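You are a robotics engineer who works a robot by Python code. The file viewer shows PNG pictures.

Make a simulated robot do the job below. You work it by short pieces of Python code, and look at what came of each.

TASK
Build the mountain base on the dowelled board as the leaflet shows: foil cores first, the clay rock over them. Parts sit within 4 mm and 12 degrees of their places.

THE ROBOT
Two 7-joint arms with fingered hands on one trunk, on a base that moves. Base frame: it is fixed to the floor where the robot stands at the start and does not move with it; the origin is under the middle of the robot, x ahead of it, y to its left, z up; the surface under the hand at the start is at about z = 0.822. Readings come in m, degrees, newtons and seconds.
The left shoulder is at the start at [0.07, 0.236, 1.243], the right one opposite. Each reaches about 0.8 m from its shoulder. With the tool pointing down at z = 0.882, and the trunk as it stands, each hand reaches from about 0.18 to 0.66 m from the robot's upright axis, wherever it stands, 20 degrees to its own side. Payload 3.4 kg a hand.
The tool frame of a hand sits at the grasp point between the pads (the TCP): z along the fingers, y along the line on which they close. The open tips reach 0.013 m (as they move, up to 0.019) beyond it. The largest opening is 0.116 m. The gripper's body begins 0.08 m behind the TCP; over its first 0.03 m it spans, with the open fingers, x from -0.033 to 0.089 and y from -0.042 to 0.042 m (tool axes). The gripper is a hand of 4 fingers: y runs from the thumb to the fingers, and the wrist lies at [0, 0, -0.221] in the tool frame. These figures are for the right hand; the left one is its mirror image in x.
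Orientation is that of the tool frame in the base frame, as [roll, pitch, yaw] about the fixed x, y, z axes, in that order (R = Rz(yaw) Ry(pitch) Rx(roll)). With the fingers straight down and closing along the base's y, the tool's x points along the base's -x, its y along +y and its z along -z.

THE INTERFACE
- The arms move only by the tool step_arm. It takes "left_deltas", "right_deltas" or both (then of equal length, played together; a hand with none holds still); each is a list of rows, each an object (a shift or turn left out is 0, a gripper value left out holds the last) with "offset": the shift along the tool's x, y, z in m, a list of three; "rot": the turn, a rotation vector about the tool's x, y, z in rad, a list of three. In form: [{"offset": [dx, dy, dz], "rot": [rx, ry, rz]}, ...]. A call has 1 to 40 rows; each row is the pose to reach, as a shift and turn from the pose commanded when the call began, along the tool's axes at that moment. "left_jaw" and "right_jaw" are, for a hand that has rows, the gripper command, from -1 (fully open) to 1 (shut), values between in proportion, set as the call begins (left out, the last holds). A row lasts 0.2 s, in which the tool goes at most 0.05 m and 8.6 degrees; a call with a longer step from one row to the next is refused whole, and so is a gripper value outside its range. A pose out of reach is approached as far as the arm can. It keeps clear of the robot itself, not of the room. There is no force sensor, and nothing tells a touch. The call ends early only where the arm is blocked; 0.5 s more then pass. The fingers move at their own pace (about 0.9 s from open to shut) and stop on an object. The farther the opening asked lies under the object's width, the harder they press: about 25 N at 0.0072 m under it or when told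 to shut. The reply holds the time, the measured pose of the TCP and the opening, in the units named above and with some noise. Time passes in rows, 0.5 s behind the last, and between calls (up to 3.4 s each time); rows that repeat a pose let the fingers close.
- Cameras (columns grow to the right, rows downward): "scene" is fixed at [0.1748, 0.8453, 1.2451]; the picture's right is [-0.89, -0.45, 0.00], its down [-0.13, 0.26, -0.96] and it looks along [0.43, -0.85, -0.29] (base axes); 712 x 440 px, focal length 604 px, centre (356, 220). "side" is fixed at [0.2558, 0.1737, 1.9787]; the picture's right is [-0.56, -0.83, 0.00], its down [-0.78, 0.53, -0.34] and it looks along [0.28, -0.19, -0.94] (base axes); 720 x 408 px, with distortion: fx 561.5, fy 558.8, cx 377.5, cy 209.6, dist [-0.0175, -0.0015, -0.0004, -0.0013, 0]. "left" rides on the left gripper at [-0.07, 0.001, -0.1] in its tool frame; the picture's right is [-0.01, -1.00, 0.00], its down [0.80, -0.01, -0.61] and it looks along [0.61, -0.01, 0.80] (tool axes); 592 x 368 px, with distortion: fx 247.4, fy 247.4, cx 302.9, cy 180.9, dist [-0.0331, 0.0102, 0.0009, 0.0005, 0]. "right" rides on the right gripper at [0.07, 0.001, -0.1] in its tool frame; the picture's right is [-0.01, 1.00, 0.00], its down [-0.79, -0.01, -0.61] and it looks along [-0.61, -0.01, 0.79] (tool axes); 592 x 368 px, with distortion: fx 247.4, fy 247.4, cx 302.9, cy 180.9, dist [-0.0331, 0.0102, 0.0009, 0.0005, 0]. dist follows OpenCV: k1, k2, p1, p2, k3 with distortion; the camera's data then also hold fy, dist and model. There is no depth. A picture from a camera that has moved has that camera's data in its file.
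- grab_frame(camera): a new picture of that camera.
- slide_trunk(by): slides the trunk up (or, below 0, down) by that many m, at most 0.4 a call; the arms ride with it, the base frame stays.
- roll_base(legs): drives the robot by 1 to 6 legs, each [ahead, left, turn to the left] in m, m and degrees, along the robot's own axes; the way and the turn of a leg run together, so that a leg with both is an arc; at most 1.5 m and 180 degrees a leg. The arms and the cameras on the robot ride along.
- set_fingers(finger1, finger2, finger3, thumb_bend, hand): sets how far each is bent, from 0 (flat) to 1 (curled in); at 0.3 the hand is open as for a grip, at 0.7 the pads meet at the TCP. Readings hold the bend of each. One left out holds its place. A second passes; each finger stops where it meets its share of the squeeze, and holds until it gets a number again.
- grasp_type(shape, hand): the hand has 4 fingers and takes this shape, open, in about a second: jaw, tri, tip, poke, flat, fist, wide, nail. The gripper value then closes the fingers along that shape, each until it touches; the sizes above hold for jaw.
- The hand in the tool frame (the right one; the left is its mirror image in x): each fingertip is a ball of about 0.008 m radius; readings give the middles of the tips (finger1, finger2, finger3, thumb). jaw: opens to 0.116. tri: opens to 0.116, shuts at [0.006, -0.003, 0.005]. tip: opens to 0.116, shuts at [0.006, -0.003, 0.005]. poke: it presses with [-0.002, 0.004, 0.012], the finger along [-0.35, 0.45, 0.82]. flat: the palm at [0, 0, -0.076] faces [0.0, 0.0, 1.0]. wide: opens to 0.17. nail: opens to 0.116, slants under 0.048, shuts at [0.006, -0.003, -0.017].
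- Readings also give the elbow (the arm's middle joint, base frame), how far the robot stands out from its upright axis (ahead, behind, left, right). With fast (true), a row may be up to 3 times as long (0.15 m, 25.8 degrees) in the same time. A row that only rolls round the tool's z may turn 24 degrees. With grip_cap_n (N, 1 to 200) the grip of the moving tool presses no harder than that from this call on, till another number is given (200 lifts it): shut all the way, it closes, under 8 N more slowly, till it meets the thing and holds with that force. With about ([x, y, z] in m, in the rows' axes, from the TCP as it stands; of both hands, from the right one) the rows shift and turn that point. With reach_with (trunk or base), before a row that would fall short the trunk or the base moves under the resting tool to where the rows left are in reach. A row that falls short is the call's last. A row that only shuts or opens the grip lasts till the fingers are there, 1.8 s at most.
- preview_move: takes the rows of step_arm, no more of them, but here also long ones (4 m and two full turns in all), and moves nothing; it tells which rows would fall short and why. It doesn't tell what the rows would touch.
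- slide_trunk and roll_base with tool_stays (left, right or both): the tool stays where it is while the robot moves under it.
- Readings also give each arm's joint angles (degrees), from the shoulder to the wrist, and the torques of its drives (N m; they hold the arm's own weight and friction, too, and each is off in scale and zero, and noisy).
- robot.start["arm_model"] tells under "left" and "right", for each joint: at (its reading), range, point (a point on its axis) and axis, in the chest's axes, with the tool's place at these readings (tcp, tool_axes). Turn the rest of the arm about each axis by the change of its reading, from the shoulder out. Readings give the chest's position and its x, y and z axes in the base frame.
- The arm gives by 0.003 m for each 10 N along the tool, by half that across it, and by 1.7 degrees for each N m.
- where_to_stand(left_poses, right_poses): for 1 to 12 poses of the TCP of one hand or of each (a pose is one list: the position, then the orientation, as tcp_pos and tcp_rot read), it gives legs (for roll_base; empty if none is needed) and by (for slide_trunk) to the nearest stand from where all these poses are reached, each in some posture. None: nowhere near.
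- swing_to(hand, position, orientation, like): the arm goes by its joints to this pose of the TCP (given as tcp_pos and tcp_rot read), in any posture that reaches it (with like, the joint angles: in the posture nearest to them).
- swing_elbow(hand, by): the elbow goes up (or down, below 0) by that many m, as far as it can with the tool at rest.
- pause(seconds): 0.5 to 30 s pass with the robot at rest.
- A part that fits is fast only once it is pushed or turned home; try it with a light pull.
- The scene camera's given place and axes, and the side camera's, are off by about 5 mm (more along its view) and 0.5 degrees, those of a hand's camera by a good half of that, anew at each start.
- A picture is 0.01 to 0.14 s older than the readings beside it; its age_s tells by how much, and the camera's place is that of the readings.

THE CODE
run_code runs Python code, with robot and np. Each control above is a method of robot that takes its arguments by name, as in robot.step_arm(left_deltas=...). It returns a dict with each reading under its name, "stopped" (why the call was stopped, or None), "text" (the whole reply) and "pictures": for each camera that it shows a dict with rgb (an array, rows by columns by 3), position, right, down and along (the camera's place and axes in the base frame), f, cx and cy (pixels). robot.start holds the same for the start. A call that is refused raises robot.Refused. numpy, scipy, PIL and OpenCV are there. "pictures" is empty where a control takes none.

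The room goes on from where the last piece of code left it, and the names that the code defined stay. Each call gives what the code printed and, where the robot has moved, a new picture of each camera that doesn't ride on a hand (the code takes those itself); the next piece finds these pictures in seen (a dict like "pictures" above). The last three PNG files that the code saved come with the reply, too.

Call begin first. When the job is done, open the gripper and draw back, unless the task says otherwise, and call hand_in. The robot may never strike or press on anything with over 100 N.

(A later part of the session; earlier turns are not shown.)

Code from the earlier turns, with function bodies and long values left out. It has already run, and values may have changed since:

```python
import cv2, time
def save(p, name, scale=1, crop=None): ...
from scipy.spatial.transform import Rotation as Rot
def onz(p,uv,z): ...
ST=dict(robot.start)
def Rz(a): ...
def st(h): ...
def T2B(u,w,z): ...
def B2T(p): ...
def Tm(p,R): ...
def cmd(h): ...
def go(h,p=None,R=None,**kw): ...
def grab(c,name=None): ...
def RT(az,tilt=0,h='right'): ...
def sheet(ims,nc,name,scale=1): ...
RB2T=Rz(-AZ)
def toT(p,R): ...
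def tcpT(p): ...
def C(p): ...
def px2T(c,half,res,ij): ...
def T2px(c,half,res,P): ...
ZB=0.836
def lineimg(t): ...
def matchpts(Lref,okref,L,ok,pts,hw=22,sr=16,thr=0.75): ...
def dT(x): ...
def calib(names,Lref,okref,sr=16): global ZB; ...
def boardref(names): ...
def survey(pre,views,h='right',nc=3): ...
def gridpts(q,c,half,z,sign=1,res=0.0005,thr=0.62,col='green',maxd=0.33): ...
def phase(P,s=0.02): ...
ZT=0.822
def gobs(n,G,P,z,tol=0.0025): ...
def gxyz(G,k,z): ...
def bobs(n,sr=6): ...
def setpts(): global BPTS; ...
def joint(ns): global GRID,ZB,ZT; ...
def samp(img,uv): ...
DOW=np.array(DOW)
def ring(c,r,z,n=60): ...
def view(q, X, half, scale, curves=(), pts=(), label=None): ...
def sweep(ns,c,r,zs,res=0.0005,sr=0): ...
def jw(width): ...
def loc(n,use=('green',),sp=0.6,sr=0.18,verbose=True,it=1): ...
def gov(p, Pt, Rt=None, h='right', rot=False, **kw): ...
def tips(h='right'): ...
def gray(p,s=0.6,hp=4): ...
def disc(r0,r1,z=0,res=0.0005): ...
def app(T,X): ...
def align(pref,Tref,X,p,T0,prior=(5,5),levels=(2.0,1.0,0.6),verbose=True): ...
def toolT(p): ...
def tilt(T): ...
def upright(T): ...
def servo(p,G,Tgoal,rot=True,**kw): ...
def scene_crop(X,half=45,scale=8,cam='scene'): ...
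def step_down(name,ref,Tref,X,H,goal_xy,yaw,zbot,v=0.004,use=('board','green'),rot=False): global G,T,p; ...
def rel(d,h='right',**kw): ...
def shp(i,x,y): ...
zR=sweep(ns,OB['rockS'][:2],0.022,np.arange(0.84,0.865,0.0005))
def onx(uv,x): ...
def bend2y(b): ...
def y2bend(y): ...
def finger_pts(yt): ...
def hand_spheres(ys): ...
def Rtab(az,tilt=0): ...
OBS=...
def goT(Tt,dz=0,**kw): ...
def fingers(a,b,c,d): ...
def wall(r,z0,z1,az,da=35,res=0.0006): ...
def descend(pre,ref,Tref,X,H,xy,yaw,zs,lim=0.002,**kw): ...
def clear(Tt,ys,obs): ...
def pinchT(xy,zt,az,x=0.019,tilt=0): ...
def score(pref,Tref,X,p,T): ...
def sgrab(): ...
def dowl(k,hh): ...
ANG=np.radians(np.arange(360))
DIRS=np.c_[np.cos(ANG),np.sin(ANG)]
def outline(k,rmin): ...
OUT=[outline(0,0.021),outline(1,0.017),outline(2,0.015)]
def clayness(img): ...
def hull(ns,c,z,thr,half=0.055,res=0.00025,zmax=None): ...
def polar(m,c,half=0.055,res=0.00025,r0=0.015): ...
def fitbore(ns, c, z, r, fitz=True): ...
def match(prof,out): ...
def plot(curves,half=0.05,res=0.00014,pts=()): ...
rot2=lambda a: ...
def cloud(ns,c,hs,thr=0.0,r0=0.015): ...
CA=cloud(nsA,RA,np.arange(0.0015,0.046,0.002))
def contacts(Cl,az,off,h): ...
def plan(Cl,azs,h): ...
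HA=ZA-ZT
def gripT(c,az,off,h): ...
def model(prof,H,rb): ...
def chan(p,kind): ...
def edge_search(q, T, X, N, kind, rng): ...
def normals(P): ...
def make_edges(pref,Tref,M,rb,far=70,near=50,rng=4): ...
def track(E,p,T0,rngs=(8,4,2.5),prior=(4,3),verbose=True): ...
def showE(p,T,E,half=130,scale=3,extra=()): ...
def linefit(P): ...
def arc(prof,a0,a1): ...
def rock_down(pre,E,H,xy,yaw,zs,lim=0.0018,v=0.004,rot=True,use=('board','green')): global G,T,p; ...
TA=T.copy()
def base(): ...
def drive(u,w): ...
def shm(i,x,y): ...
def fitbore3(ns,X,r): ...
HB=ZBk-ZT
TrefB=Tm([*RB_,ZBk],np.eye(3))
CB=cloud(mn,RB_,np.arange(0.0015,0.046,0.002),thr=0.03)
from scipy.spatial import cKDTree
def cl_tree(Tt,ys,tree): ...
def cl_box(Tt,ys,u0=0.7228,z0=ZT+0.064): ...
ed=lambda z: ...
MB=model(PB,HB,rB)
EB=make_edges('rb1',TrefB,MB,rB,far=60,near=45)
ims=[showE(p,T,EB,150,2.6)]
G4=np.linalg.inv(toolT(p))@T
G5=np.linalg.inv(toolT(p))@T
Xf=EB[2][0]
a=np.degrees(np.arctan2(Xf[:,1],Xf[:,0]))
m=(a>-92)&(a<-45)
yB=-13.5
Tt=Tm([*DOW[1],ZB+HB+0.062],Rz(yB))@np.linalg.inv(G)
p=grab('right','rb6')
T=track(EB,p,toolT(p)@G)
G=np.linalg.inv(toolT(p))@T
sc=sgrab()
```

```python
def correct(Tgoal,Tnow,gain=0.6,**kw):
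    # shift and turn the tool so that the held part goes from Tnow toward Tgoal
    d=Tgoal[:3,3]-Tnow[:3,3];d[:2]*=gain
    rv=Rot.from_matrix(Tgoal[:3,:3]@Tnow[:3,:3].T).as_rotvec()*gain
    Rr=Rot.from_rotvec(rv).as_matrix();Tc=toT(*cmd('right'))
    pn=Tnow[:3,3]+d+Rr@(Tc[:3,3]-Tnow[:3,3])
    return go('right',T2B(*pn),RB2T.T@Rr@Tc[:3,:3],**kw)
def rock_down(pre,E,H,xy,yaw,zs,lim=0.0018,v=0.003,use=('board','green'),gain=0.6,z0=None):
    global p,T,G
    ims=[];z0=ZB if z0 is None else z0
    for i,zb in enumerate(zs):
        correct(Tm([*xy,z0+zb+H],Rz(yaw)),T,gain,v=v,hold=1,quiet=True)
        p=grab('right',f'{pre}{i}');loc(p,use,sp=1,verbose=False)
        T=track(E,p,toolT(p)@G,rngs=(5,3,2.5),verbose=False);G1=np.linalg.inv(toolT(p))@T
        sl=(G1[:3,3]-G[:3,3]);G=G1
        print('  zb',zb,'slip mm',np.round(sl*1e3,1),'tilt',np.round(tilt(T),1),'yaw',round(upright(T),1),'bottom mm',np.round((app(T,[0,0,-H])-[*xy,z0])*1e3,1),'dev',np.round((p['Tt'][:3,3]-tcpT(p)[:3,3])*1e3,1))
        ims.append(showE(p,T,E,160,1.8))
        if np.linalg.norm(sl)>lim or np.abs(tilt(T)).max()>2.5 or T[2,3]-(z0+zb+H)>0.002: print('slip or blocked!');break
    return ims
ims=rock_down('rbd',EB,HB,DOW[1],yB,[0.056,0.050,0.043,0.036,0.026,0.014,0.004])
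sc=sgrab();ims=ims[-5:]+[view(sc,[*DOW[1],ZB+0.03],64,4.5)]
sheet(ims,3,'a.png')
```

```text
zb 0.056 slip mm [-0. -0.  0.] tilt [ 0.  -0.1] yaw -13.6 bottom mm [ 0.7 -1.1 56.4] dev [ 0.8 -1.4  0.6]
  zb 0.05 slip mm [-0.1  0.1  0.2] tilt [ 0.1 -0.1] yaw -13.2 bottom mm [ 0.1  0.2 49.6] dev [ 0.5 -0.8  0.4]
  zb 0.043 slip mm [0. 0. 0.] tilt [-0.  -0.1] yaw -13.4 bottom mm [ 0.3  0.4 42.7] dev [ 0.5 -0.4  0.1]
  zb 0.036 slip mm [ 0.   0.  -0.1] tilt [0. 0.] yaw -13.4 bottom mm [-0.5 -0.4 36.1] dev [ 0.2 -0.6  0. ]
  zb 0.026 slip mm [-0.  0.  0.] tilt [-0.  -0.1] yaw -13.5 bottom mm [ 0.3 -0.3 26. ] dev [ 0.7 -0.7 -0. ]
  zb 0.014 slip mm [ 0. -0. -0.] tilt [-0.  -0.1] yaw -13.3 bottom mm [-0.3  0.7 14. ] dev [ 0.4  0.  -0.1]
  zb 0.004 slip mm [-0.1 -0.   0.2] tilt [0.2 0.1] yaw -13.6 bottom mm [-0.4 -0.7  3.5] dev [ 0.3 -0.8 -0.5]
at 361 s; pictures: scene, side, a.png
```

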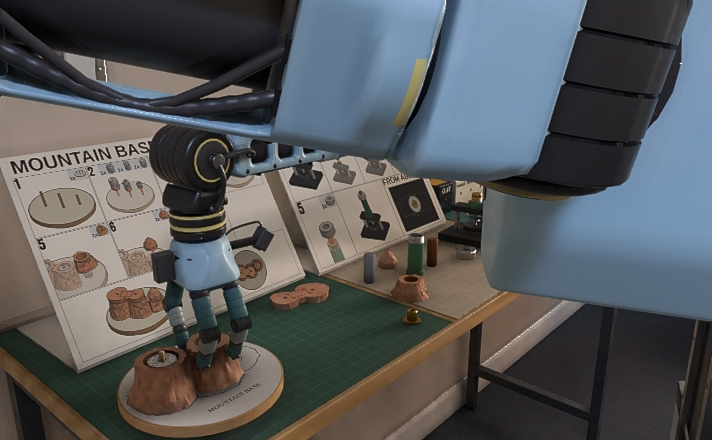

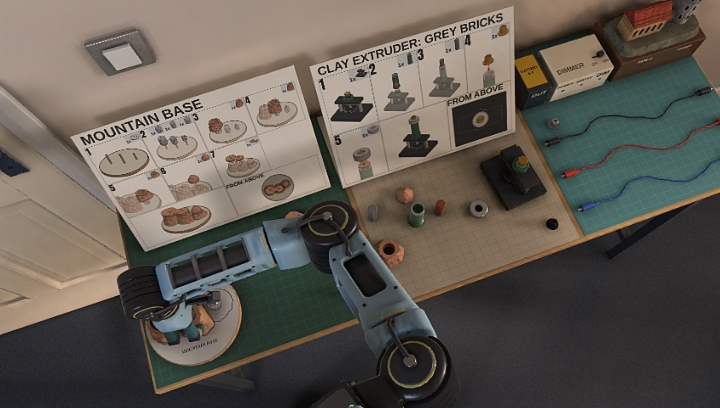

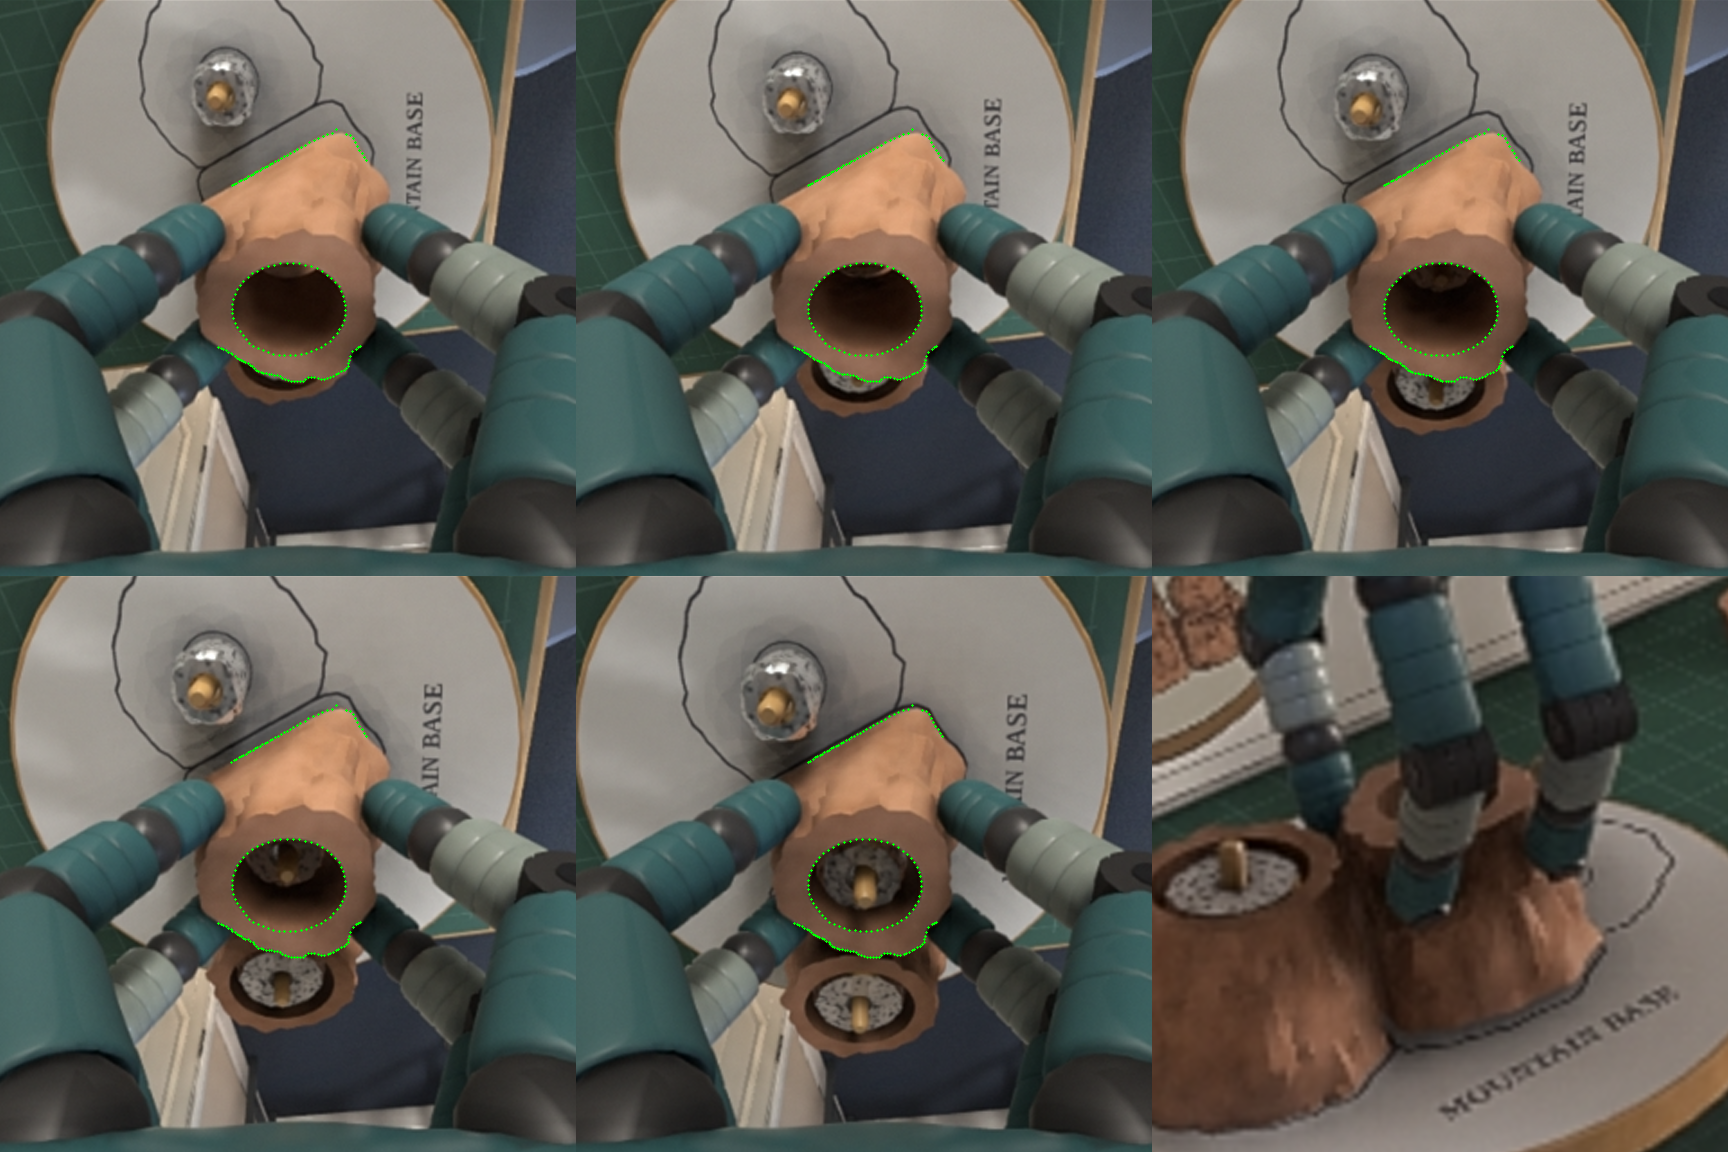

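```python
rel([0.0002,0.0007,-0.0039],v=0.002,hold=1,free=False)
p=grab('right','rb7');loc(p,('board','green'),sp=1)
T=track(EB,p,toolT(p)@G,rngs=(5,3,2.5));print(tilt(T),upright(T),(app(T,[0,0,-HB])-[*DOW[1],ZB])*1e3)
go('right',jaw=jw(0.064),hold=4,free=False);tips()
p=grab('right','rb8');loc(p,('board','green'),sp=1)
T=track(EB,p,T,rngs=(5,3,2.5));print(tilt(T),upright(T),(app(T,[0,0,-HB])-[*DOW[1],ZB])*1e3);TB=T.copy()
a=showE(p,T,EB,160,2.2)
rel([0,0,0.08],v=0.01)
sc=sgrab();sheet([a,view(sc,[*DOW[1],ZB+0.03],64,5.5)],2,'a.png')
# small rock: more views now that the middle core is gone
go('right',T2B(0.50,0.25,1.0),RT(90),jaw=-1,w=8)
survey('s',[(0.505,0.12,0.97,90,-10),(0.50,0.06,0.97,60,5),(0.48,0.10,0.97,10,5),(0.51,0.10,0.97,150,5),(0.49,0.10,0.97,200,0),(0.50,0.12,0.97,260,5)])
```

```text
right T [0.4954 0.5085 0.8977] meas-cmd mm [-0.2 -1.  -0.1] deg [ 0.1  0.1 -0. ] w 0.0367 q [66.8, 15.2, -82.6, 89.0, -112.6, 90.6, 100.6] t 362.6
loc [8, 18] res 0.04 tcp [0.4965 0.5085 0.8974] dev mm [ 0.87 -0.98 -0.37] deg [ 0.02  0.04 -0.05]
track [118, 114, 88] x [-0.01 -0.03  0.03  0.08 -0.1  -0.07] med px 0.1 sd [0.03 0.05 0.05 0.06 0.08 0.14]
[0.1088 0.0416] -13.669817354475406 [ 0.4784 -0.1647 -0.2199]
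right T [0.4954 0.5085 0.8981] meas-cmd mm [-0.2 -1.   0.3] deg [ 0.1  0.1 -0. ] w 0.0639 q [66.8, 15.2, -82.6, 89.0, -112.5, 90.7, 100.6] t 364.6
0.0639 [0.48, 0.48, 0.48, 0.48] [[18.9, 39.5, 5.0], [-19.4, 40.1, 4.2], [-18.2, -40.5, 4.1], [18.2, -40.3, 5.1]]
loc [7, 17] res 0.04 tcp [0.4965 0.5084 0.8979] dev mm [ 0.85 -1.02  0.04] deg [ 0.05  0.04 -0.05]
track [119, 85, 88] x [ 0.16 -0.09 -0.36  0.16 -0.22  0.03] med px 0.1 sd [0.03 0.05 0.06 0.06 0.09 0.15]
[-0.1464 -0.0609] -13.642395274636037 [ 0.8203 -0.2046 -0.5849]
right T [0.4953 0.5088 0.9779] meas-cmd mm [-0.3 -0.6  0.1] deg [ 0.1  0.1 -0. ] w 0.0639 q [73.3, 15.4, -76.9, 93.0, -105.9, 99.1, 102.9] t 366.7
right T [0.4999 0.2488 1.    ] meas-cmd mm [-0.1 -1.1 -0. ] deg [-0.1  0.1  0.1] w 0.1155 q [66.0, 72.0, -66.7, 132.1, -95.1, 95.1, 77.5] t 369.6
right T [0.5063 0.1201 0.9697] meas-cmd mm [ 0.9  0.1 -0.2] deg [0.1 0.  0.2] w 0.1155 q [59.4, 92.4, -69.1, 133.2, -100.8, 90.7, 60.8] t 371.3
right T [0.4993 0.0603 0.9701] meas-cmd mm [-0.5  0.3  0.1] deg [-0.   0.1 -0.3] w 0.1155 q [62.9, 114.5, -77.4, 130.8, -87.5, 68.9, 66.3] t 372.8
right T [0.4803 0.099  0.9685] meas-cmd mm [ 0.2 -1.  -1.3] deg [-0.1 -0.1 -0.1] w 0.1155 q [62.5, 112.2, -76.6, 141.0, -96.8, 70.5, 130.9] t 375.0
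right T [0.5101 0.098  0.9703] meas-cmd mm [ 0.1 -1.8  0.3] deg [-0.   0.3 -0.1] w 0.1155 q [63.6, 100.8, -74.6, 126.0, -87.3, 80.0, -15.5] t 379.3
right T [0.4894 0.0992 0.9702] meas-cmd mm [-0.6 -0.7  0.2] deg [-0.1  0.2  0.2] w 0.1155 q [64.2, 105.9, -76.4, 134.8, -93.1, 77.2, -60.8] t 381.3
right T [0.4991 0.1187 0.9701] meas-cmd mm [-0.8 -1.   0.2] deg [ 0.1 -0.  -0.1] w 0.1155 q [60.9, 96.7, -71.3, 133.6, -96.7, 84.8, -112.6] t 383.3
at 383 s; pictures: scene, side, a.png, sheet.png
```

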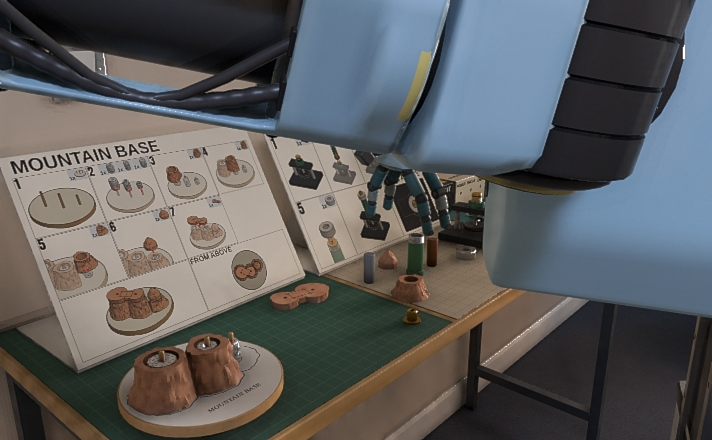

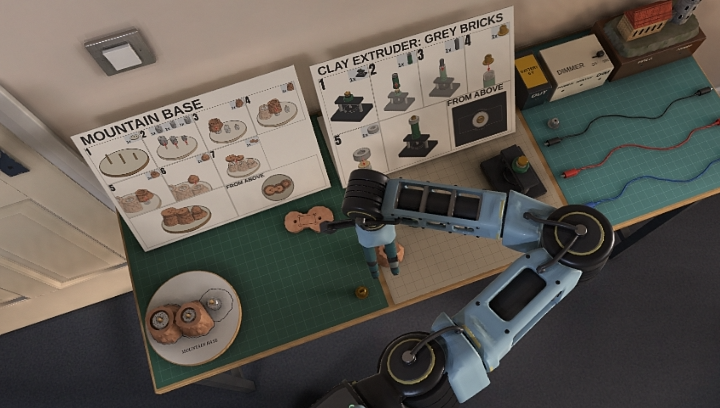

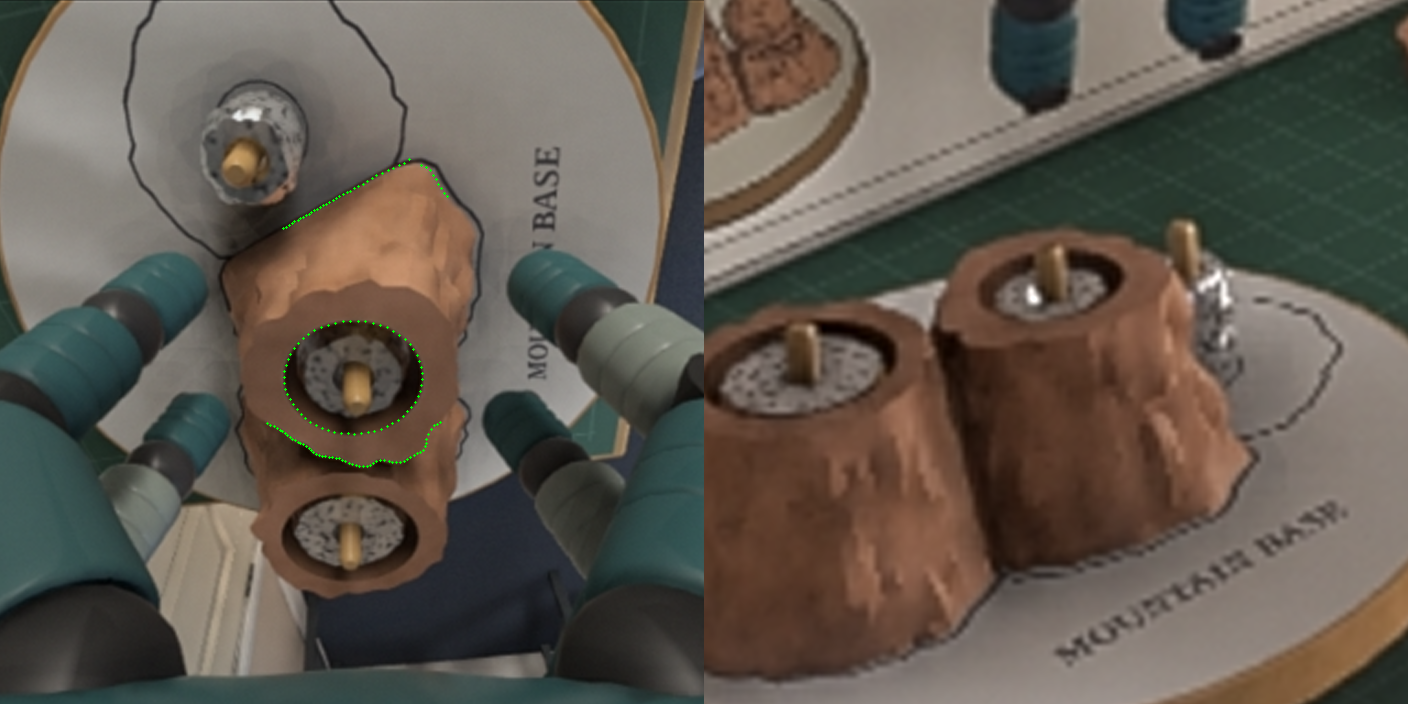

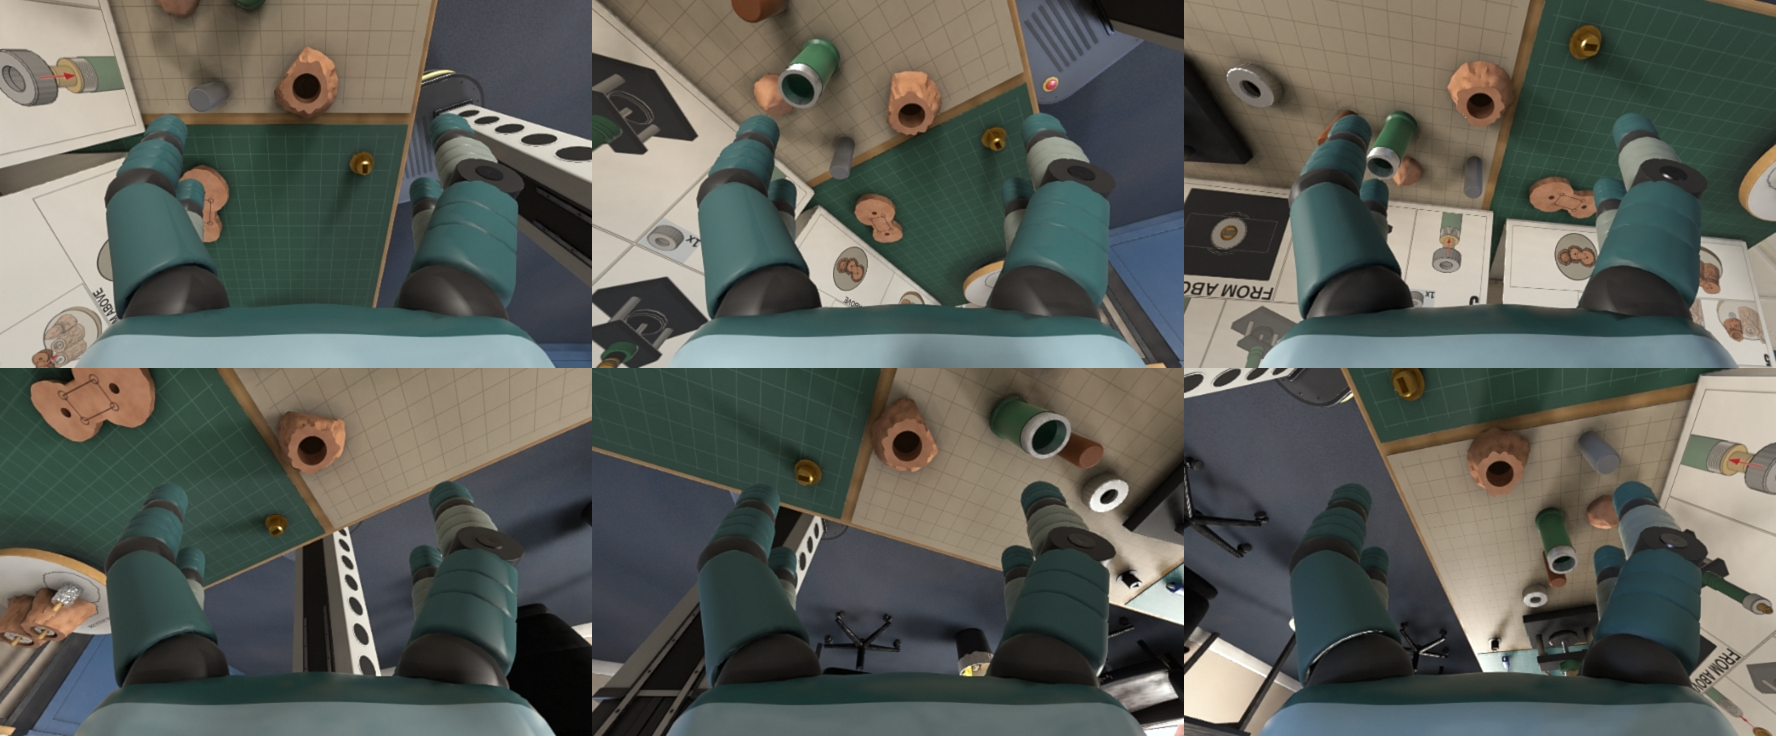

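```python
sn=[f's{i}' for i in range(6)]
for n in sn: loc(n,('green','tan'),sp=1)
def clayness(img):
    f=img.astype(np.float32);return (f[...,0]-2*f[...,1]+f[...,2])/(f.sum(2)+15)
def chan(p,kind):
    f=p['rgb'].astype(np.float32)
    g=(f[...,0]-f[...,1]) if kind=='c' else (f[...,0]-1.7*f[...,1]+0.7*f[...,2]) if kind=='d' else f.mean(2)
    return cv2.GaussianBlur(g,(0,0),0.7)
nsS=sn+['t0','t1','t2','t4','t5','t6','t7','t8']
RS,ZS,rS=fitbore(sn+['t0','t5','t6'],np.array([0.5045,0.0955]),zR,0.0125);HR=ZS-ZT
TrefR=Tm([*RS,ZS],np.eye(3))
PS={h:polar(hull(nsS,RS,ZT+h,0.022),RS) for h in (0.0005,0.006,0.012,0.018,0.023,0.0275)}
yawR=match(PS[0.0005],OUT[2])
save(plot([OUT[2][:,None]*DIRS]+[(PS[h][:,None]*DIRS)@rot2(yawR).T for h in PS]),'a.png')
CR=cloud(nsS,RS,np.arange(0.0005,0.028,0.001),thr=0.022)
treeB=cKDTree(np.vstack([app(TB,CB-[0,0,HB]),app(TA,CA-[0,0,HA])]))
TgoalR=Tm([*DOW[2],ZB+HR],Rz(yawR))
O3=dict(barrel=OBS['barrel'],grey=OBS['grey'],brass=(0.434,0.187,0.016,ZT+0.02))
for h in(0.014,0.020):
    a0=int(round((109-yawR)%360/5)*5)
    PL=plan(CR,range(a0-20,a0+21,10),h)
    for az in PL:
        Tt=gripT(RS,az,PL[az],h);Tp=TgoalR@np.linalg.inv(TrefR)@Tt
        print('   ',h,az,'rockB shut/open',cl_tree(Tp,[0.029]*4,treeB),cl_tree(Tp,[0.04]*4,treeB),clear(Tt,[0.042]*4,O3))
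```

```text
loc [88, 39] res 0.2 tcp [0.5054 0.1192 0.9696] dev mm [ 0.06 -0.82 -0.32] deg [0.12 0.04 0.34]
loc [53, 61] res 0.17 tcp [0.5    0.0606 0.9698] dev mm [ 0.25  0.55 -0.24] deg [-0.1   0.21 -0.15]
loc [78, 62] res 0.15 tcp [0.4801 0.0999 0.9692] dev mm [ 0.11 -0.06 -0.59] deg [-0.09 -0.1   0.05]
loc [70, 57] res 0.16 tcp [0.5096 0.0992 0.9691] dev mm [-0.36 -0.63 -0.95] deg [0.17 0.49 0.02]
loc [51, 68] res 0.13 tcp [0.4897 0.099  0.9693] dev mm [-0.35 -0.88 -0.65] deg [0.02 0.02 0.23]
loc [15, 73] res 0.15 tcp [0.4982 0.1197 0.9696] dev mm [-1.72 -0.07 -0.36] deg [ 0.05 -0.22  0.09]
bore [0.5043 0.0955] h 0.02810471197229003 r 0.012401645091226163
turn 148.28252234359485 rms mm 0.4201847771083313 mean gap mm 1.6105555555555457
300 off [-0.7 -0.4] y [30.6 28.5 31.1 28. ] nx [ 0.4  -0.76 -0.56  0.48] nz [-0.31 -0.31 -0.31 -0.44]
310 off [-1.8  0.2] y [30.1 29.3 30.5 28.8] nx [ 0.42 -0.67 -0.45  0.34] nz [-0.44 -0.19 -0.31 -0.31]
320 off [-2.5  0.2] y [31.  29.7 30.9 29.8] nx [ 0.15 -0.61 -0.54  0.59] nz [-0.31 -0.44 -0.31 -0.44]
330 off [-1.6  0.4] y [31.6 30.7 31.4 30.8] nx [ 0.43 -0.47 -0.75  0.61] nz [-0.31 -0.44 -0.31 -0.31]
340 off [0.1 0.1] y [30.1 30.4 30.2 30.3] nx [ 0.36 -0.29 -0.61  0.47] nz [-0.31 -0.44 -0.31 -0.31]
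    0.014 300 rockB shut/open -8.5 -7.1 {'barrel': 51, 'grey': 4, 'brass': 76, 'leaflet': 108}
    0.014 310 rockB shut/open -7.4 -2.1 {'barrel': 46, 'grey': 9, 'brass': 81, 'leaflet': 108}
    0.014 320 rockB shut/open -3.2 4.1 {'barrel': 38, 'grey': 17, 'brass': 73, 'leaflet': 110}
    0.014 330 rockB shut/open -6.9 -0.1 {'barrel': 31, 'grey': 29, 'brass': 64, 'leaflet': 114}
    0.014 340 rockB shut/open -8.3 -5.6 {'barrel': 24, 'grey': 40, 'brass': 55, 'leaflet': 120}
300 off [-0.6 -0.5] y [28.1 25.4 28.7 24.8] nx [ 0.56 -0.77 -0.54  0.57] nz [-0.31 -0.19 -0.19 -0.44]
310 off [-1.6  0.3] y [27.8 26.7 28.6 25.8] nx [ 0.67 -0.68 -0.4   0.43] nz [-0.31 -0.31 -0.31 -0.44]
320 off [-2.7  0.4] y [28.6 26.  28.2 26.3] nx [ 0.12 -0.54 -0.55  0.57] nz [-0.44 -0.44 -0.44 -0.56]
330 off [-1.6  0.5] y [28.7 27.1 28.5 27.3] nx [ 0.49 -0.56 -0.63  0.73] nz [-0.44 -0.31 -0.31 -0.44]
340 off [0.3 0.5] y [27.8 27.  27.6 27.2] nx [ 0.55 -0.63 -0.87  0.52] nz [-0.31 -0.31 -0.31 -0.56]
    0.02 300 rockB shut/open -8.2 -6.6 {'barrel': 54, 'grey': 5, 'brass': 76, 'leaflet': 111}
    0.02 310 rockB shut/open -6.3 -0.5 {'barrel': 48, 'grey': 10, 'brass': 81, 'leaflet': 112}
    0.02 320 rockB shut/open -1.8 5.6 {'barrel': 39, 'grey': 18, 'brass': 74, 'leaflet': 113}
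    0.02 330 rockB shut/open -6.4 1.5 {'barrel': 31, 'grey': 29, 'brass': 65, 'leaflet': 117}
    0.02 340 rockB shut/open -7.6 -4.2 {'barrel': 24, 'grey': 41, 'brass': 56, 'leaflet': 123}
at 383 s; pictures: a.png
```

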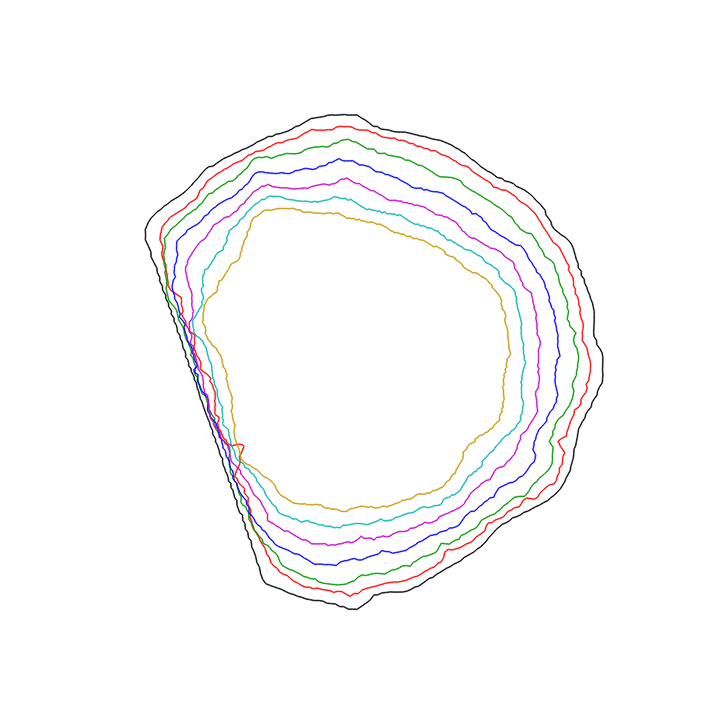

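```python
for h in(0.014,0.018):
  for az in(138,141,144):
    for ox in(-0.003,-0.005,-0.007):
        off=np.array([ox,0.0]);c=contacts(CR,az,off,h);off[1]=((c[0,0]+c[1,0])-(c[2,0]+c[3,0]))/4;c=contacts(CR,az,off,h)
        Tt=gripT(RS,az,off,h);Tp=TgoalR@np.linalg.inv(TrefR)@Tt
        print(h,az,np.round(off*1e3,1),'y',np.round(c[:,0]*1e3,1),'nx',np.round(c[:,1],2),'nz',np.round(c[:,3],2),'B',cl_tree(Tp,c[:,0]-0.001,treeB),cl_tree(Tp,[0.04]*4,treeB),list(clear(Tt,[0.042]*4,O3).values()))
```

```text
0.014 138 [-3.  -1.1] y [34.1 26.4 27.8 32.7] nx [ 0.29 -0.48 -0.51  0.31] nz [-0.31 -0.31 -0.44 -0.31] B 1.8 6.4 [29, 21, 70, 113]
0.014 138 [-5.  -1.1] y [34.8 24.9 26.3 33.4] nx [ 0.28 -0.65 -0.5   0.34] nz [-0.31 -0.44 -0.44 -0.44] B 4.0 7.8 [30, 23, 68, 114]
0.014 138 [-7.  -1.2] y [35.6 22.8 24.5 33.9] nx [ 0.56 -0.67 -0.65  0.09] nz [-0.31 -0.44 -0.56 -0.44] B 6.0 9.4 [30, 25, 66, 115]
0.014 141 [-3.  -1.1] y [34.3 26.1 27.8 32.5] nx [ 0.38 -0.46 -0.53  0.41] nz [-0.44 -0.31 -0.31 -0.44] B 3.6 8.3 [30, 24, 67, 114]
0.014 141 [-5.  -1.1] y [35.  24.7 26.5 33.2] nx [ 0.33 -0.53 -0.54  0.16] nz [-0.31 -0.44 -0.56 -0.44] B 5.5 9.5 [31, 26, 65, 115]
0.014 141 [-7.  -0.8] y [35.2 22.4 23.9 33.8] nx [ 0.21 -0.7  -0.88  0.02] nz [-0.31 -0.44 -0.31 -0.56] B 7.4 11.1 [31, 28, 63, 117]
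0.014 144 [-3.  -1.2] y [34.4 26.  28.1 32.3] nx [ 0.21 -0.65 -0.44  0.23] nz [-0.31 -0.56 -0.56 -0.44] B 1.8 6.4 [32, 27, 65, 115]
0.014 144 [-5. -1.] y [35.  24.2 26.3 32.9] nx [ 0.38 -0.59 -0.69  0.08] nz [-0.31 -0.31 -0.56 -0.56] B 3.8 7.8 [32, 29, 63, 116]
0.014 144 [-7.  -0.6] y [35.2 22.1 23.7 33.6] nx [ 0.26 -0.67 -0.58  0.21] nz [-0.31 -0.44 -0.19 -0.31] B 5.8 9.4 [32, 31, 61, 118]
0.018 138 [-3. -1.] y [32.8 24.2 26.2 30.8] nx [ 0.24 -0.6  -0.52  0.3 ] nz [-0.31 -0.44 -0.44 -0.31] B 2.0 7.5 [33, 21, 70, 115]
0.018 138 [-5.  -1.1] y [33.4 22.4 24.3 31.4] nx [ 0.27 -0.61 -0.63  0.19] nz [-0.44 -0.31 -0.44 -0.44] B 4.1 8.9 [34, 23, 68, 116]
0.018 138 [-7.  -0.8] y [34.  19.7 21.5 32.2] nx [ 0.49 -0.83 -0.64  0.07] nz [-0.19 -0.31 -0.19 -0.44] B 6.0 10.1 [34, 25, 66, 118]
0.018 141 [-3. -1.] y [33.  24.  26.3 30.7] nx [ 0.4  -0.57 -0.56  0.28] nz [-0.31 -0.44 -0.44 -0.44] B 3.5 9.2 [34, 24, 68, 116]
0.018 141 [-5.  -0.9] y [33.5 22.  24.2 31.3] nx [ 0.15 -0.66 -0.77  0.15] nz [-0.31 -0.44 -0.44 -0.44] B 5.5 10.5 [34, 26, 66, 117]
0.018 141 [-7.  -0.8] y [33.8 19.8 21.7 31.9] nx [ 0.19 -0.76 -0.54  0.28] nz [-0.44 -0.31 -0.31 -0.31] B 7.4 11.8 [35, 28, 64, 119]
0.018 144 [-3.  -0.9] y [32.9 23.7 26.2 30.4] nx [ 0.23 -0.54 -0.66  0.24] nz [-0.31 -0.31 -0.44 -0.44] B 1.7 7.4 [35, 27, 65, 117]
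0.018 144 [-5.  -0.6] y [33.5 21.7 23.9 31.3] nx [ 0.32 -0.63 -0.62  0.37] nz [-0.31 -0.44 -0.19 -0.31] B 3.9 8.9 [36, 29, 63, 119]
0.018 144 [-7.  -0.8] y [34.2 19.6 22.1 31.6] nx [ 0.07 -0.67 -0.61  0.16] nz [-0.31 -0.31 -0.31 -0.44] B 5.8 10.0 [36, 31, 61, 120]
at 383 s; pictures: none, as the robot has not moved
```

```python
Tg=gripT(RS,141,np.array([-0.004,-0.0011]),0.015);print(clear(Tg,[0.043]*4,O3))
goT(Tg,0.125,jaw=jw(0.070),w=8)
goT(Tg,0.03,v=0.01,hold=1)
p=grab('right','rs0');loc(p,('green','tan'),sp=1)
gov(p,Tg[:3,3],Tg[:3,:3],rot=False,v=0.005,hold=2)
p=grab('right','rs1');loc(p,('green','tan'),sp=1);print(Tg[:3,3]);tips()
MR=model(PS,HR,rS)
def make_edges(pref,Tref,M,rb,far=70,near=50,rng=4,ck='c'):
    q=C(pref);cam=app(np.linalg.inv(Tref),q['position']);a0=np.arctan2(cam[1],cam[0]);da=np.abs(np.angle(np.exp(1j*(ANG-a0))))
    E=[]
    bore=np.c_[rb*DIRS,np.zeros(360)]
    for P,N,m,kind in [(bore,-normals(bore),np.arange(360)%3==0,'g'),(M[0],normals(M[0]),da>np.radians(180-far),ck),(M[1],normals(M[1]),da<np.radians(near),ck)]:
        X=P[m];uv,n,st=edge_search(q,Tref,X,N[m],kind,rng);ok=st>4
        Y=np.array([onz(q,u,(Tref[2,3]+x[2])) for u,x in zip(uv[ok],X[ok])])
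        E.append((app(np.linalg.inv(Tref),Y),N[m][ok],kind))
    print([len(e[0]) for e in E]);return E
ER=make_edges('rs1',TrefR,MR,rS,far=45,near=56,rng=5,ck='d')
save(showE(p,TrefR,ER,150,3.4),'a.png')
```

```text
{'barrel': 32, 'grey': 25, 'brass': 67, 'leaflet': 114}
right T [0.5009 0.0986 0.9669] meas-cmd mm [-0.8 -0.2 -0.8] deg [ 0.2 -0.1 -0.1] w 0.0698 q [62.6, 104.3, -74.6, 132.4, -92.7, 77.0, -2.4] t 386.9
right T [0.5011 0.0989 0.871 ] meas-cmd mm [-0.7  0.1 -1.7] deg [-0.1 -0.2  0. ] w 0.0698 q [52.9, 96.4, -83.1, 125.8, -105.7, 63.5, 1.7] t 389.6
loc [56, 34] res 0.17 tcp [0.5018 0.0994 0.8711] dev mm [-0.02  0.63 -1.56] deg [-0.02  0.07  0.1 ]
right T [0.5027 0.0974 0.8427] meas-cmd mm [ 0.7 -0.8 -1.5] deg [-0.  -0.1 -0. ] w 0.0698 q [50.4, 93.5, -85.0, 122.6, -108.6, 60.0, 2.5] t 391.2
loc [55, 24] res 0.15 tcp [0.5023 0.098  0.8436] dev mm [ 0.34 -0.15 -0.61] deg [-0.02  0.09  0.08]
[0.5019 0.0988 0.8428]
0.0698 [0.46, 0.46, 0.46, 0.46] [[19.9, 43.3, 4.3], [-18.6, 42.9, 4.4], [-19.1, -42.9, 5.0], [18.7, -43.5, 5.1]]
[120, 87, 107]
at 391 s; pictures: scene, side, a.png
```

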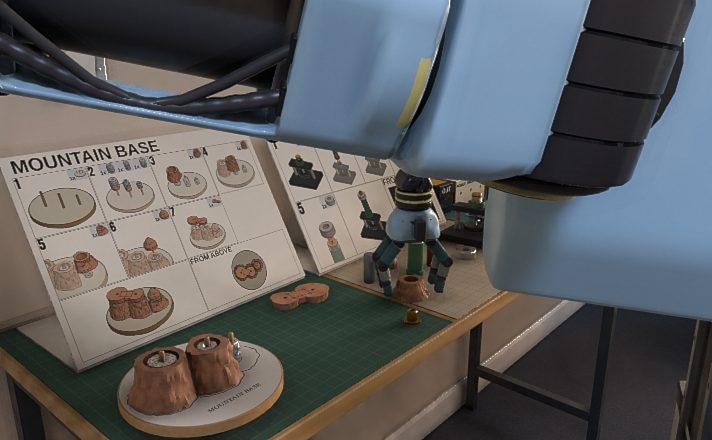

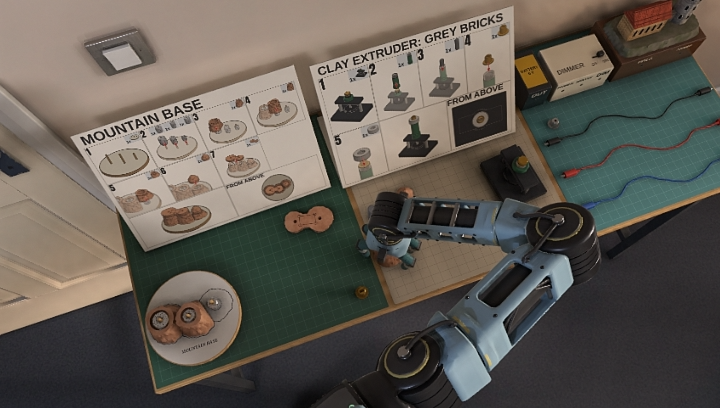

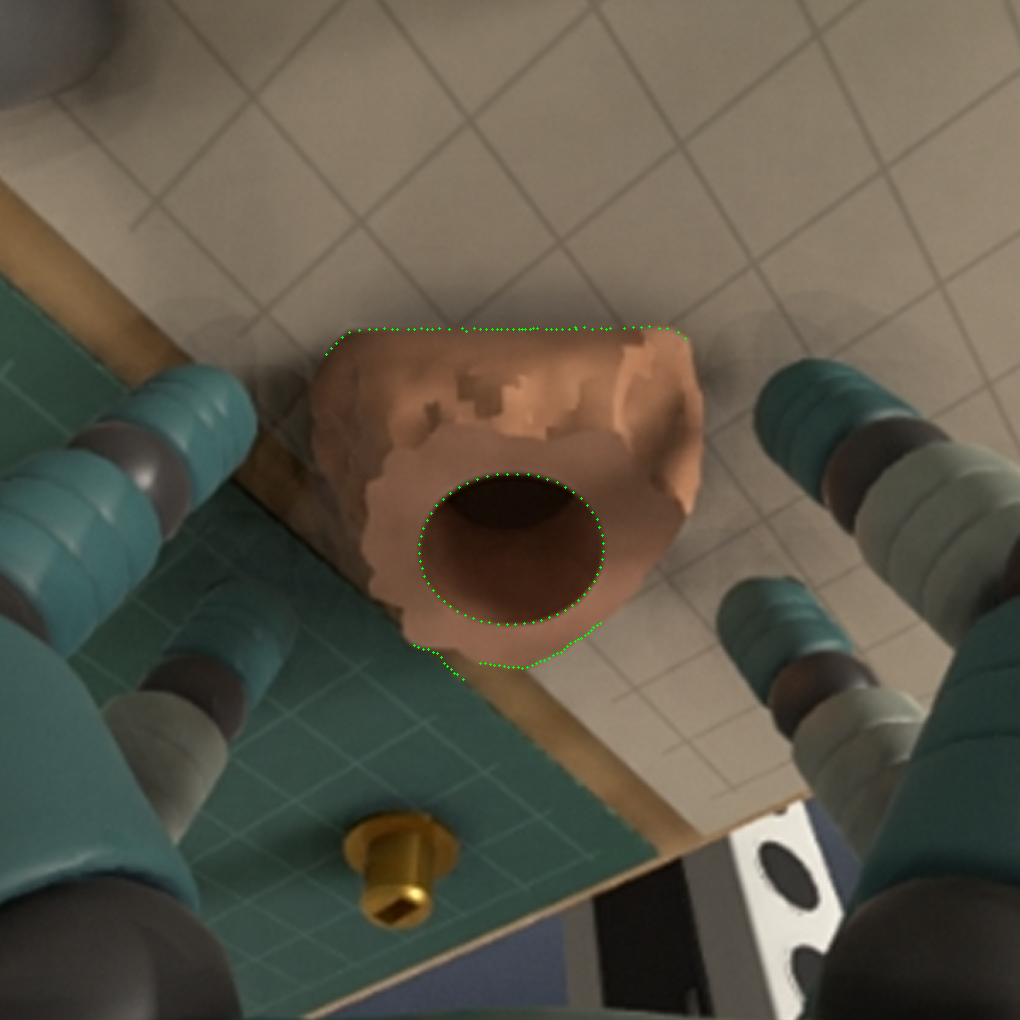

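```python
X,N,k=ER[1];ai=np.round(np.degrees(np.arctan2(X[:,1],X[:,0]))).astype(int)%360;dr=np.hypot(X[:,0],X[:,1])-PS[0.0275][ai];print(np.round(dr[::6]*1e3,1))
ok=dr<np.median(dr)+0.0008;ER[1]=(X[ok],N[ok],k)
go('right',jaw=jw(0.058),hold=2,quiet=True)
go('right',jaw=1,hold=7,grip_cap_n=12,free=False);tips()
p=grab('right','rs2');loc(p,('green','tan'),sp=1)
T=track(ER,p,TrefR);print(T[:3,3],tilt(T),upright(T));G=np.linalg.inv(toolT(p))@T;print(G[:3,3])
ims=[showE(p,T,ER,150,2.6)]
rel([0,0,0.012],v=0.003,hold=1);tips()
p=grab('right','rs3');loc(p,('green','tan'),sp=1)
T=track(ER,p,toolT(p)@G);print(T[:3,3],tilt(T),upright(T));G=np.linalg.inv(toolT(p))@T;print(G[:3,3])
ims.append(showE(p,T,ER,150,2.6));sheet(ims,2,'a.png')
```

```text
[ 0.3 -0.2  0.6  2.2  2.9 -0.9 -0.9 -0.8 -0.6 -0.6 -0.1 -0.6 -0.8 -0.6 -0.5]
right T [0.5026 0.0977 0.8432] meas-cmd mm [ 0.6 -0.3 -0.9] deg [-0.  -0.1 -0. ] w 0.0387 q [50.4, 93.4, -85.0, 122.6, -108.6, 60.1, 2.5] t 394.6
0.0387 [0.55, 0.62, 0.61, 0.55] [[18.8, 30.5, 3.6], [-19.1, 20.1, 3.7], [-18.9, -21.3, 3.9], [19.7, -27.9, 3.5]]
loc [55, 23] res 0.15 tcp [0.5022 0.0984 0.8441] dev mm [ 0.2   0.32 -0.01] deg [-0.06  0.14  0.06]
track [118, 72, 105] x [ 0.18 -0.53  0.14 -0.14  0.1   0.5 ] med px 0.1 sd [0.04 0.03 0.07 0.13 0.11 0.11]
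[0.5045 0.0949 0.851 ] [0.0954 0.1429] 0.4974644544223331
[ 0.0039  0.0013 -0.0069]
right T [0.5023 0.0979 0.8565] meas-cmd mm [ 0.2 -0.2  0.3] deg [-0.  -0.1 -0. ] w 0.0386 q [51.1, 94.8, -83.8, 124.0, -107.3, 61.4, 2.1] t 396.1
0.0386 [0.55, 0.62, 0.61, 0.55] [[18.8, 30.5, 3.6], [-19.1, 20.1, 3.7], [-18.9, -21.3, 3.9], [19.7, -27.9, 3.5]]
loc [55, 26] res 0.14 tcp [0.502  0.0982 0.8556] dev mm [ 0.01  0.12 -0.51] deg [-0.01  0.09  0.07]
track [117, 71, 107] x [-0.01 -0.14  0.02 -0.08 -0.81  0.03] med px 0.15 sd [0.04 0.04 0.07 0.15 0.11 0.11]
[0.5043 0.0946 0.8626] [-0.7719  0.1696] 0.5189363966668092
[ 0.004   0.0014 -0.0069]
at 396 s; pictures: scene, side, a.png
```

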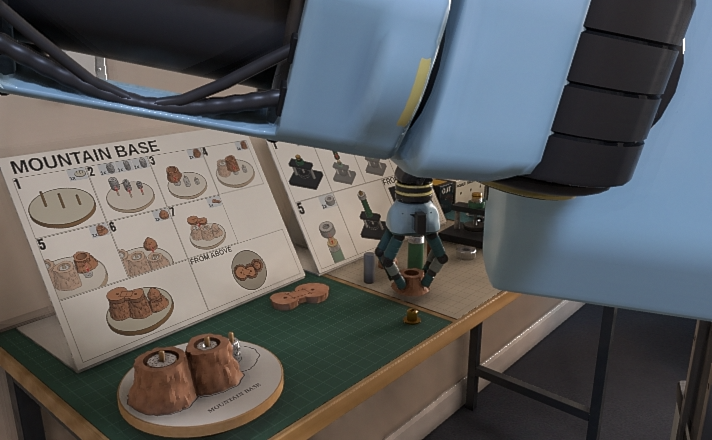

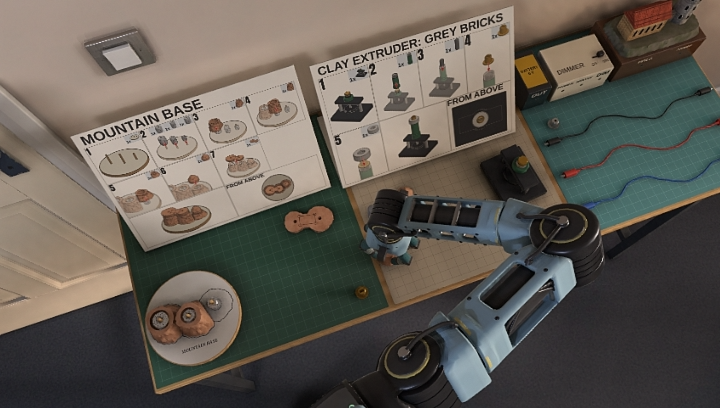

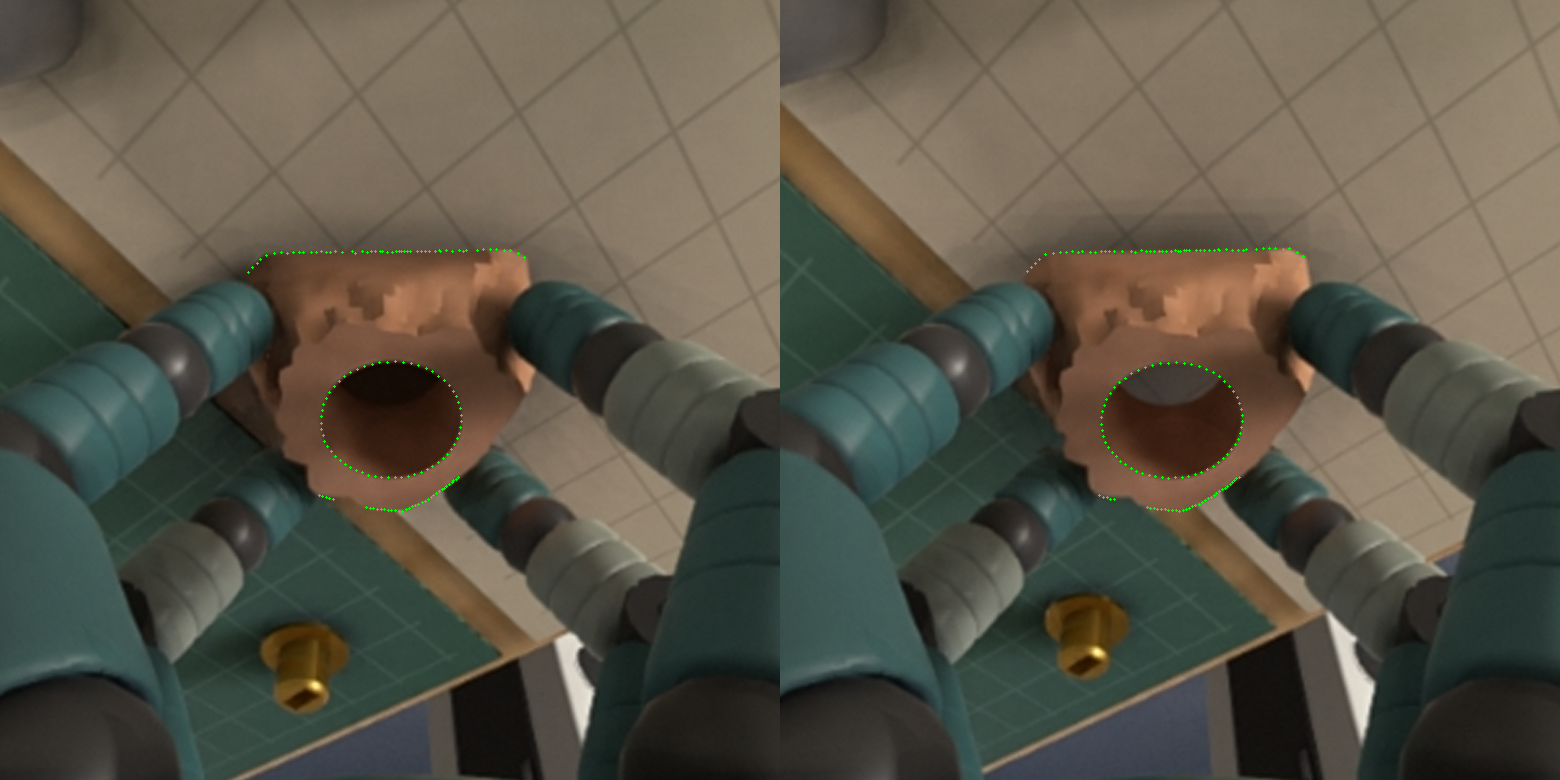

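```python
Xf=ER[2][0];a=np.degrees(np.arctan2(Xf[:,1],Xf[:,0]));m=(a>-78)&(a<0);lf=linefit(Xf[m]);print(lf,109.0-lf[0],yawR)
yR=(109.0-lf[0])*0.7+yawR*0.3
xyR=DOW[2]+0.0009*np.array([np.cos(np.radians(-71)),np.sin(np.radians(-71))])
rel([0,0,0.09],v=0.01)
go('right',T2B(0.51,0.28,0.96),RT(215),v=0.02,w=6)
Tt=Tm([*xyR,ZB+HR+0.060],Rz(yR))@np.linalg.inv(G)
go('right',T2B(0.51,0.36,0.965),RB2T.T@Tt[:3,:3],v=0.02,w=6)
goT(Tt,0.015,v=0.012)
goT(Tt,0.0,v=0.006,hold=1);tips()
p=grab('right','rs4');loc(p,('board','green'),sp=1)
T=track(ER,p,toolT(p)@G);G4=np.linalg.inv(toolT(p))@T;print((G4[:3,3]-G[:3,3])*1e3);G=G4
print(tilt(T),upright(T),(app(T,[0,0,-HR])-[*xyR,ZB])*1e3)
sc=sgrab();sheet([showE(p,T,ER,170,2.2,[app(TB,MB[0]),app(TB,MB[2])]),view(sc,[*DOW[2],ZB+0.06],68,5.5,[app(T,MR[1])])],2,'a.png')
```

```text
(np.float64(-39.33148120582096), np.float64(0.021968619832659263), np.float64(8.208260386617262e-05)) 148.33148120582095 148.28252234359485
right T [0.5024 0.0973 0.946 ] meas-cmd mm [ 0.4 -0.7 -0.2] deg [-0.1 -0.2 -0. ] w 0.0381 q [59.8, 103.2, -75.9, 131.6, -95.7, 74.0, -1.6] t 398.4
right T [0.5108 0.2792 0.9599] meas-cmd mm [ 0.7 -0.7  0. ] deg [-0.2  0.1 -0.3] w 0.0375 q [65.4, 64.0, -73.6, 126.5, -102.0, 91.6, -44.7] t 401.4
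right T [0.5101 0.361  0.9655] meas-cmd mm [0.  1.  0.5] deg [ 0.1  0.  -0.1] w 0.037 q [73.0, 46.7, -79.6, 118.0, -102.0, 93.9, -109.8] t 404.5
right T [0.5131 0.4578 0.9534] meas-cmd mm [ 0.  -0.1  0.2] deg [ 0.   0.1 -0.1] w 0.0371 q [74.2, 26.3, -81.9, 100.3, -104.5, 93.9, -107.1] t 407.6
right T [0.5127 0.4588 0.9381] meas-cmd mm [-0.2  0.7 -0.1] deg [-0.1  0.1 -0.1] w 0.0371 q [73.0, 26.1, -83.0, 99.7, -105.9, 92.3, -107.3] t 408.6
0.0371 [0.56, 0.62, 0.61, 0.56] [[18.8, 29.0, 4.2], [-19.2, 18.7, 4.3], [-18.3, -20.5, 4.0], [18.3, -28.2, 4.6]]
loc [50] res 0.05 tcp [0.5132 0.4582 0.9381] dev mm [ 0.3   0.17 -0.06] deg [ 0.02 -0.04 -0.05]
track [96, 72, 107] x [ 0.25  0.45 -1.07 -0.76  0.1   0.44] med px 0.15 sd [0.05 0.05 0.07 0.17 0.14 0.12]
[-0.0772 -0.5166  1.0692]
[-0.5188 -0.6167] 148.70243031512314 [ 0.1536  0.2755 58.8054]
at 409 s; pictures: scene, side, a.png
```

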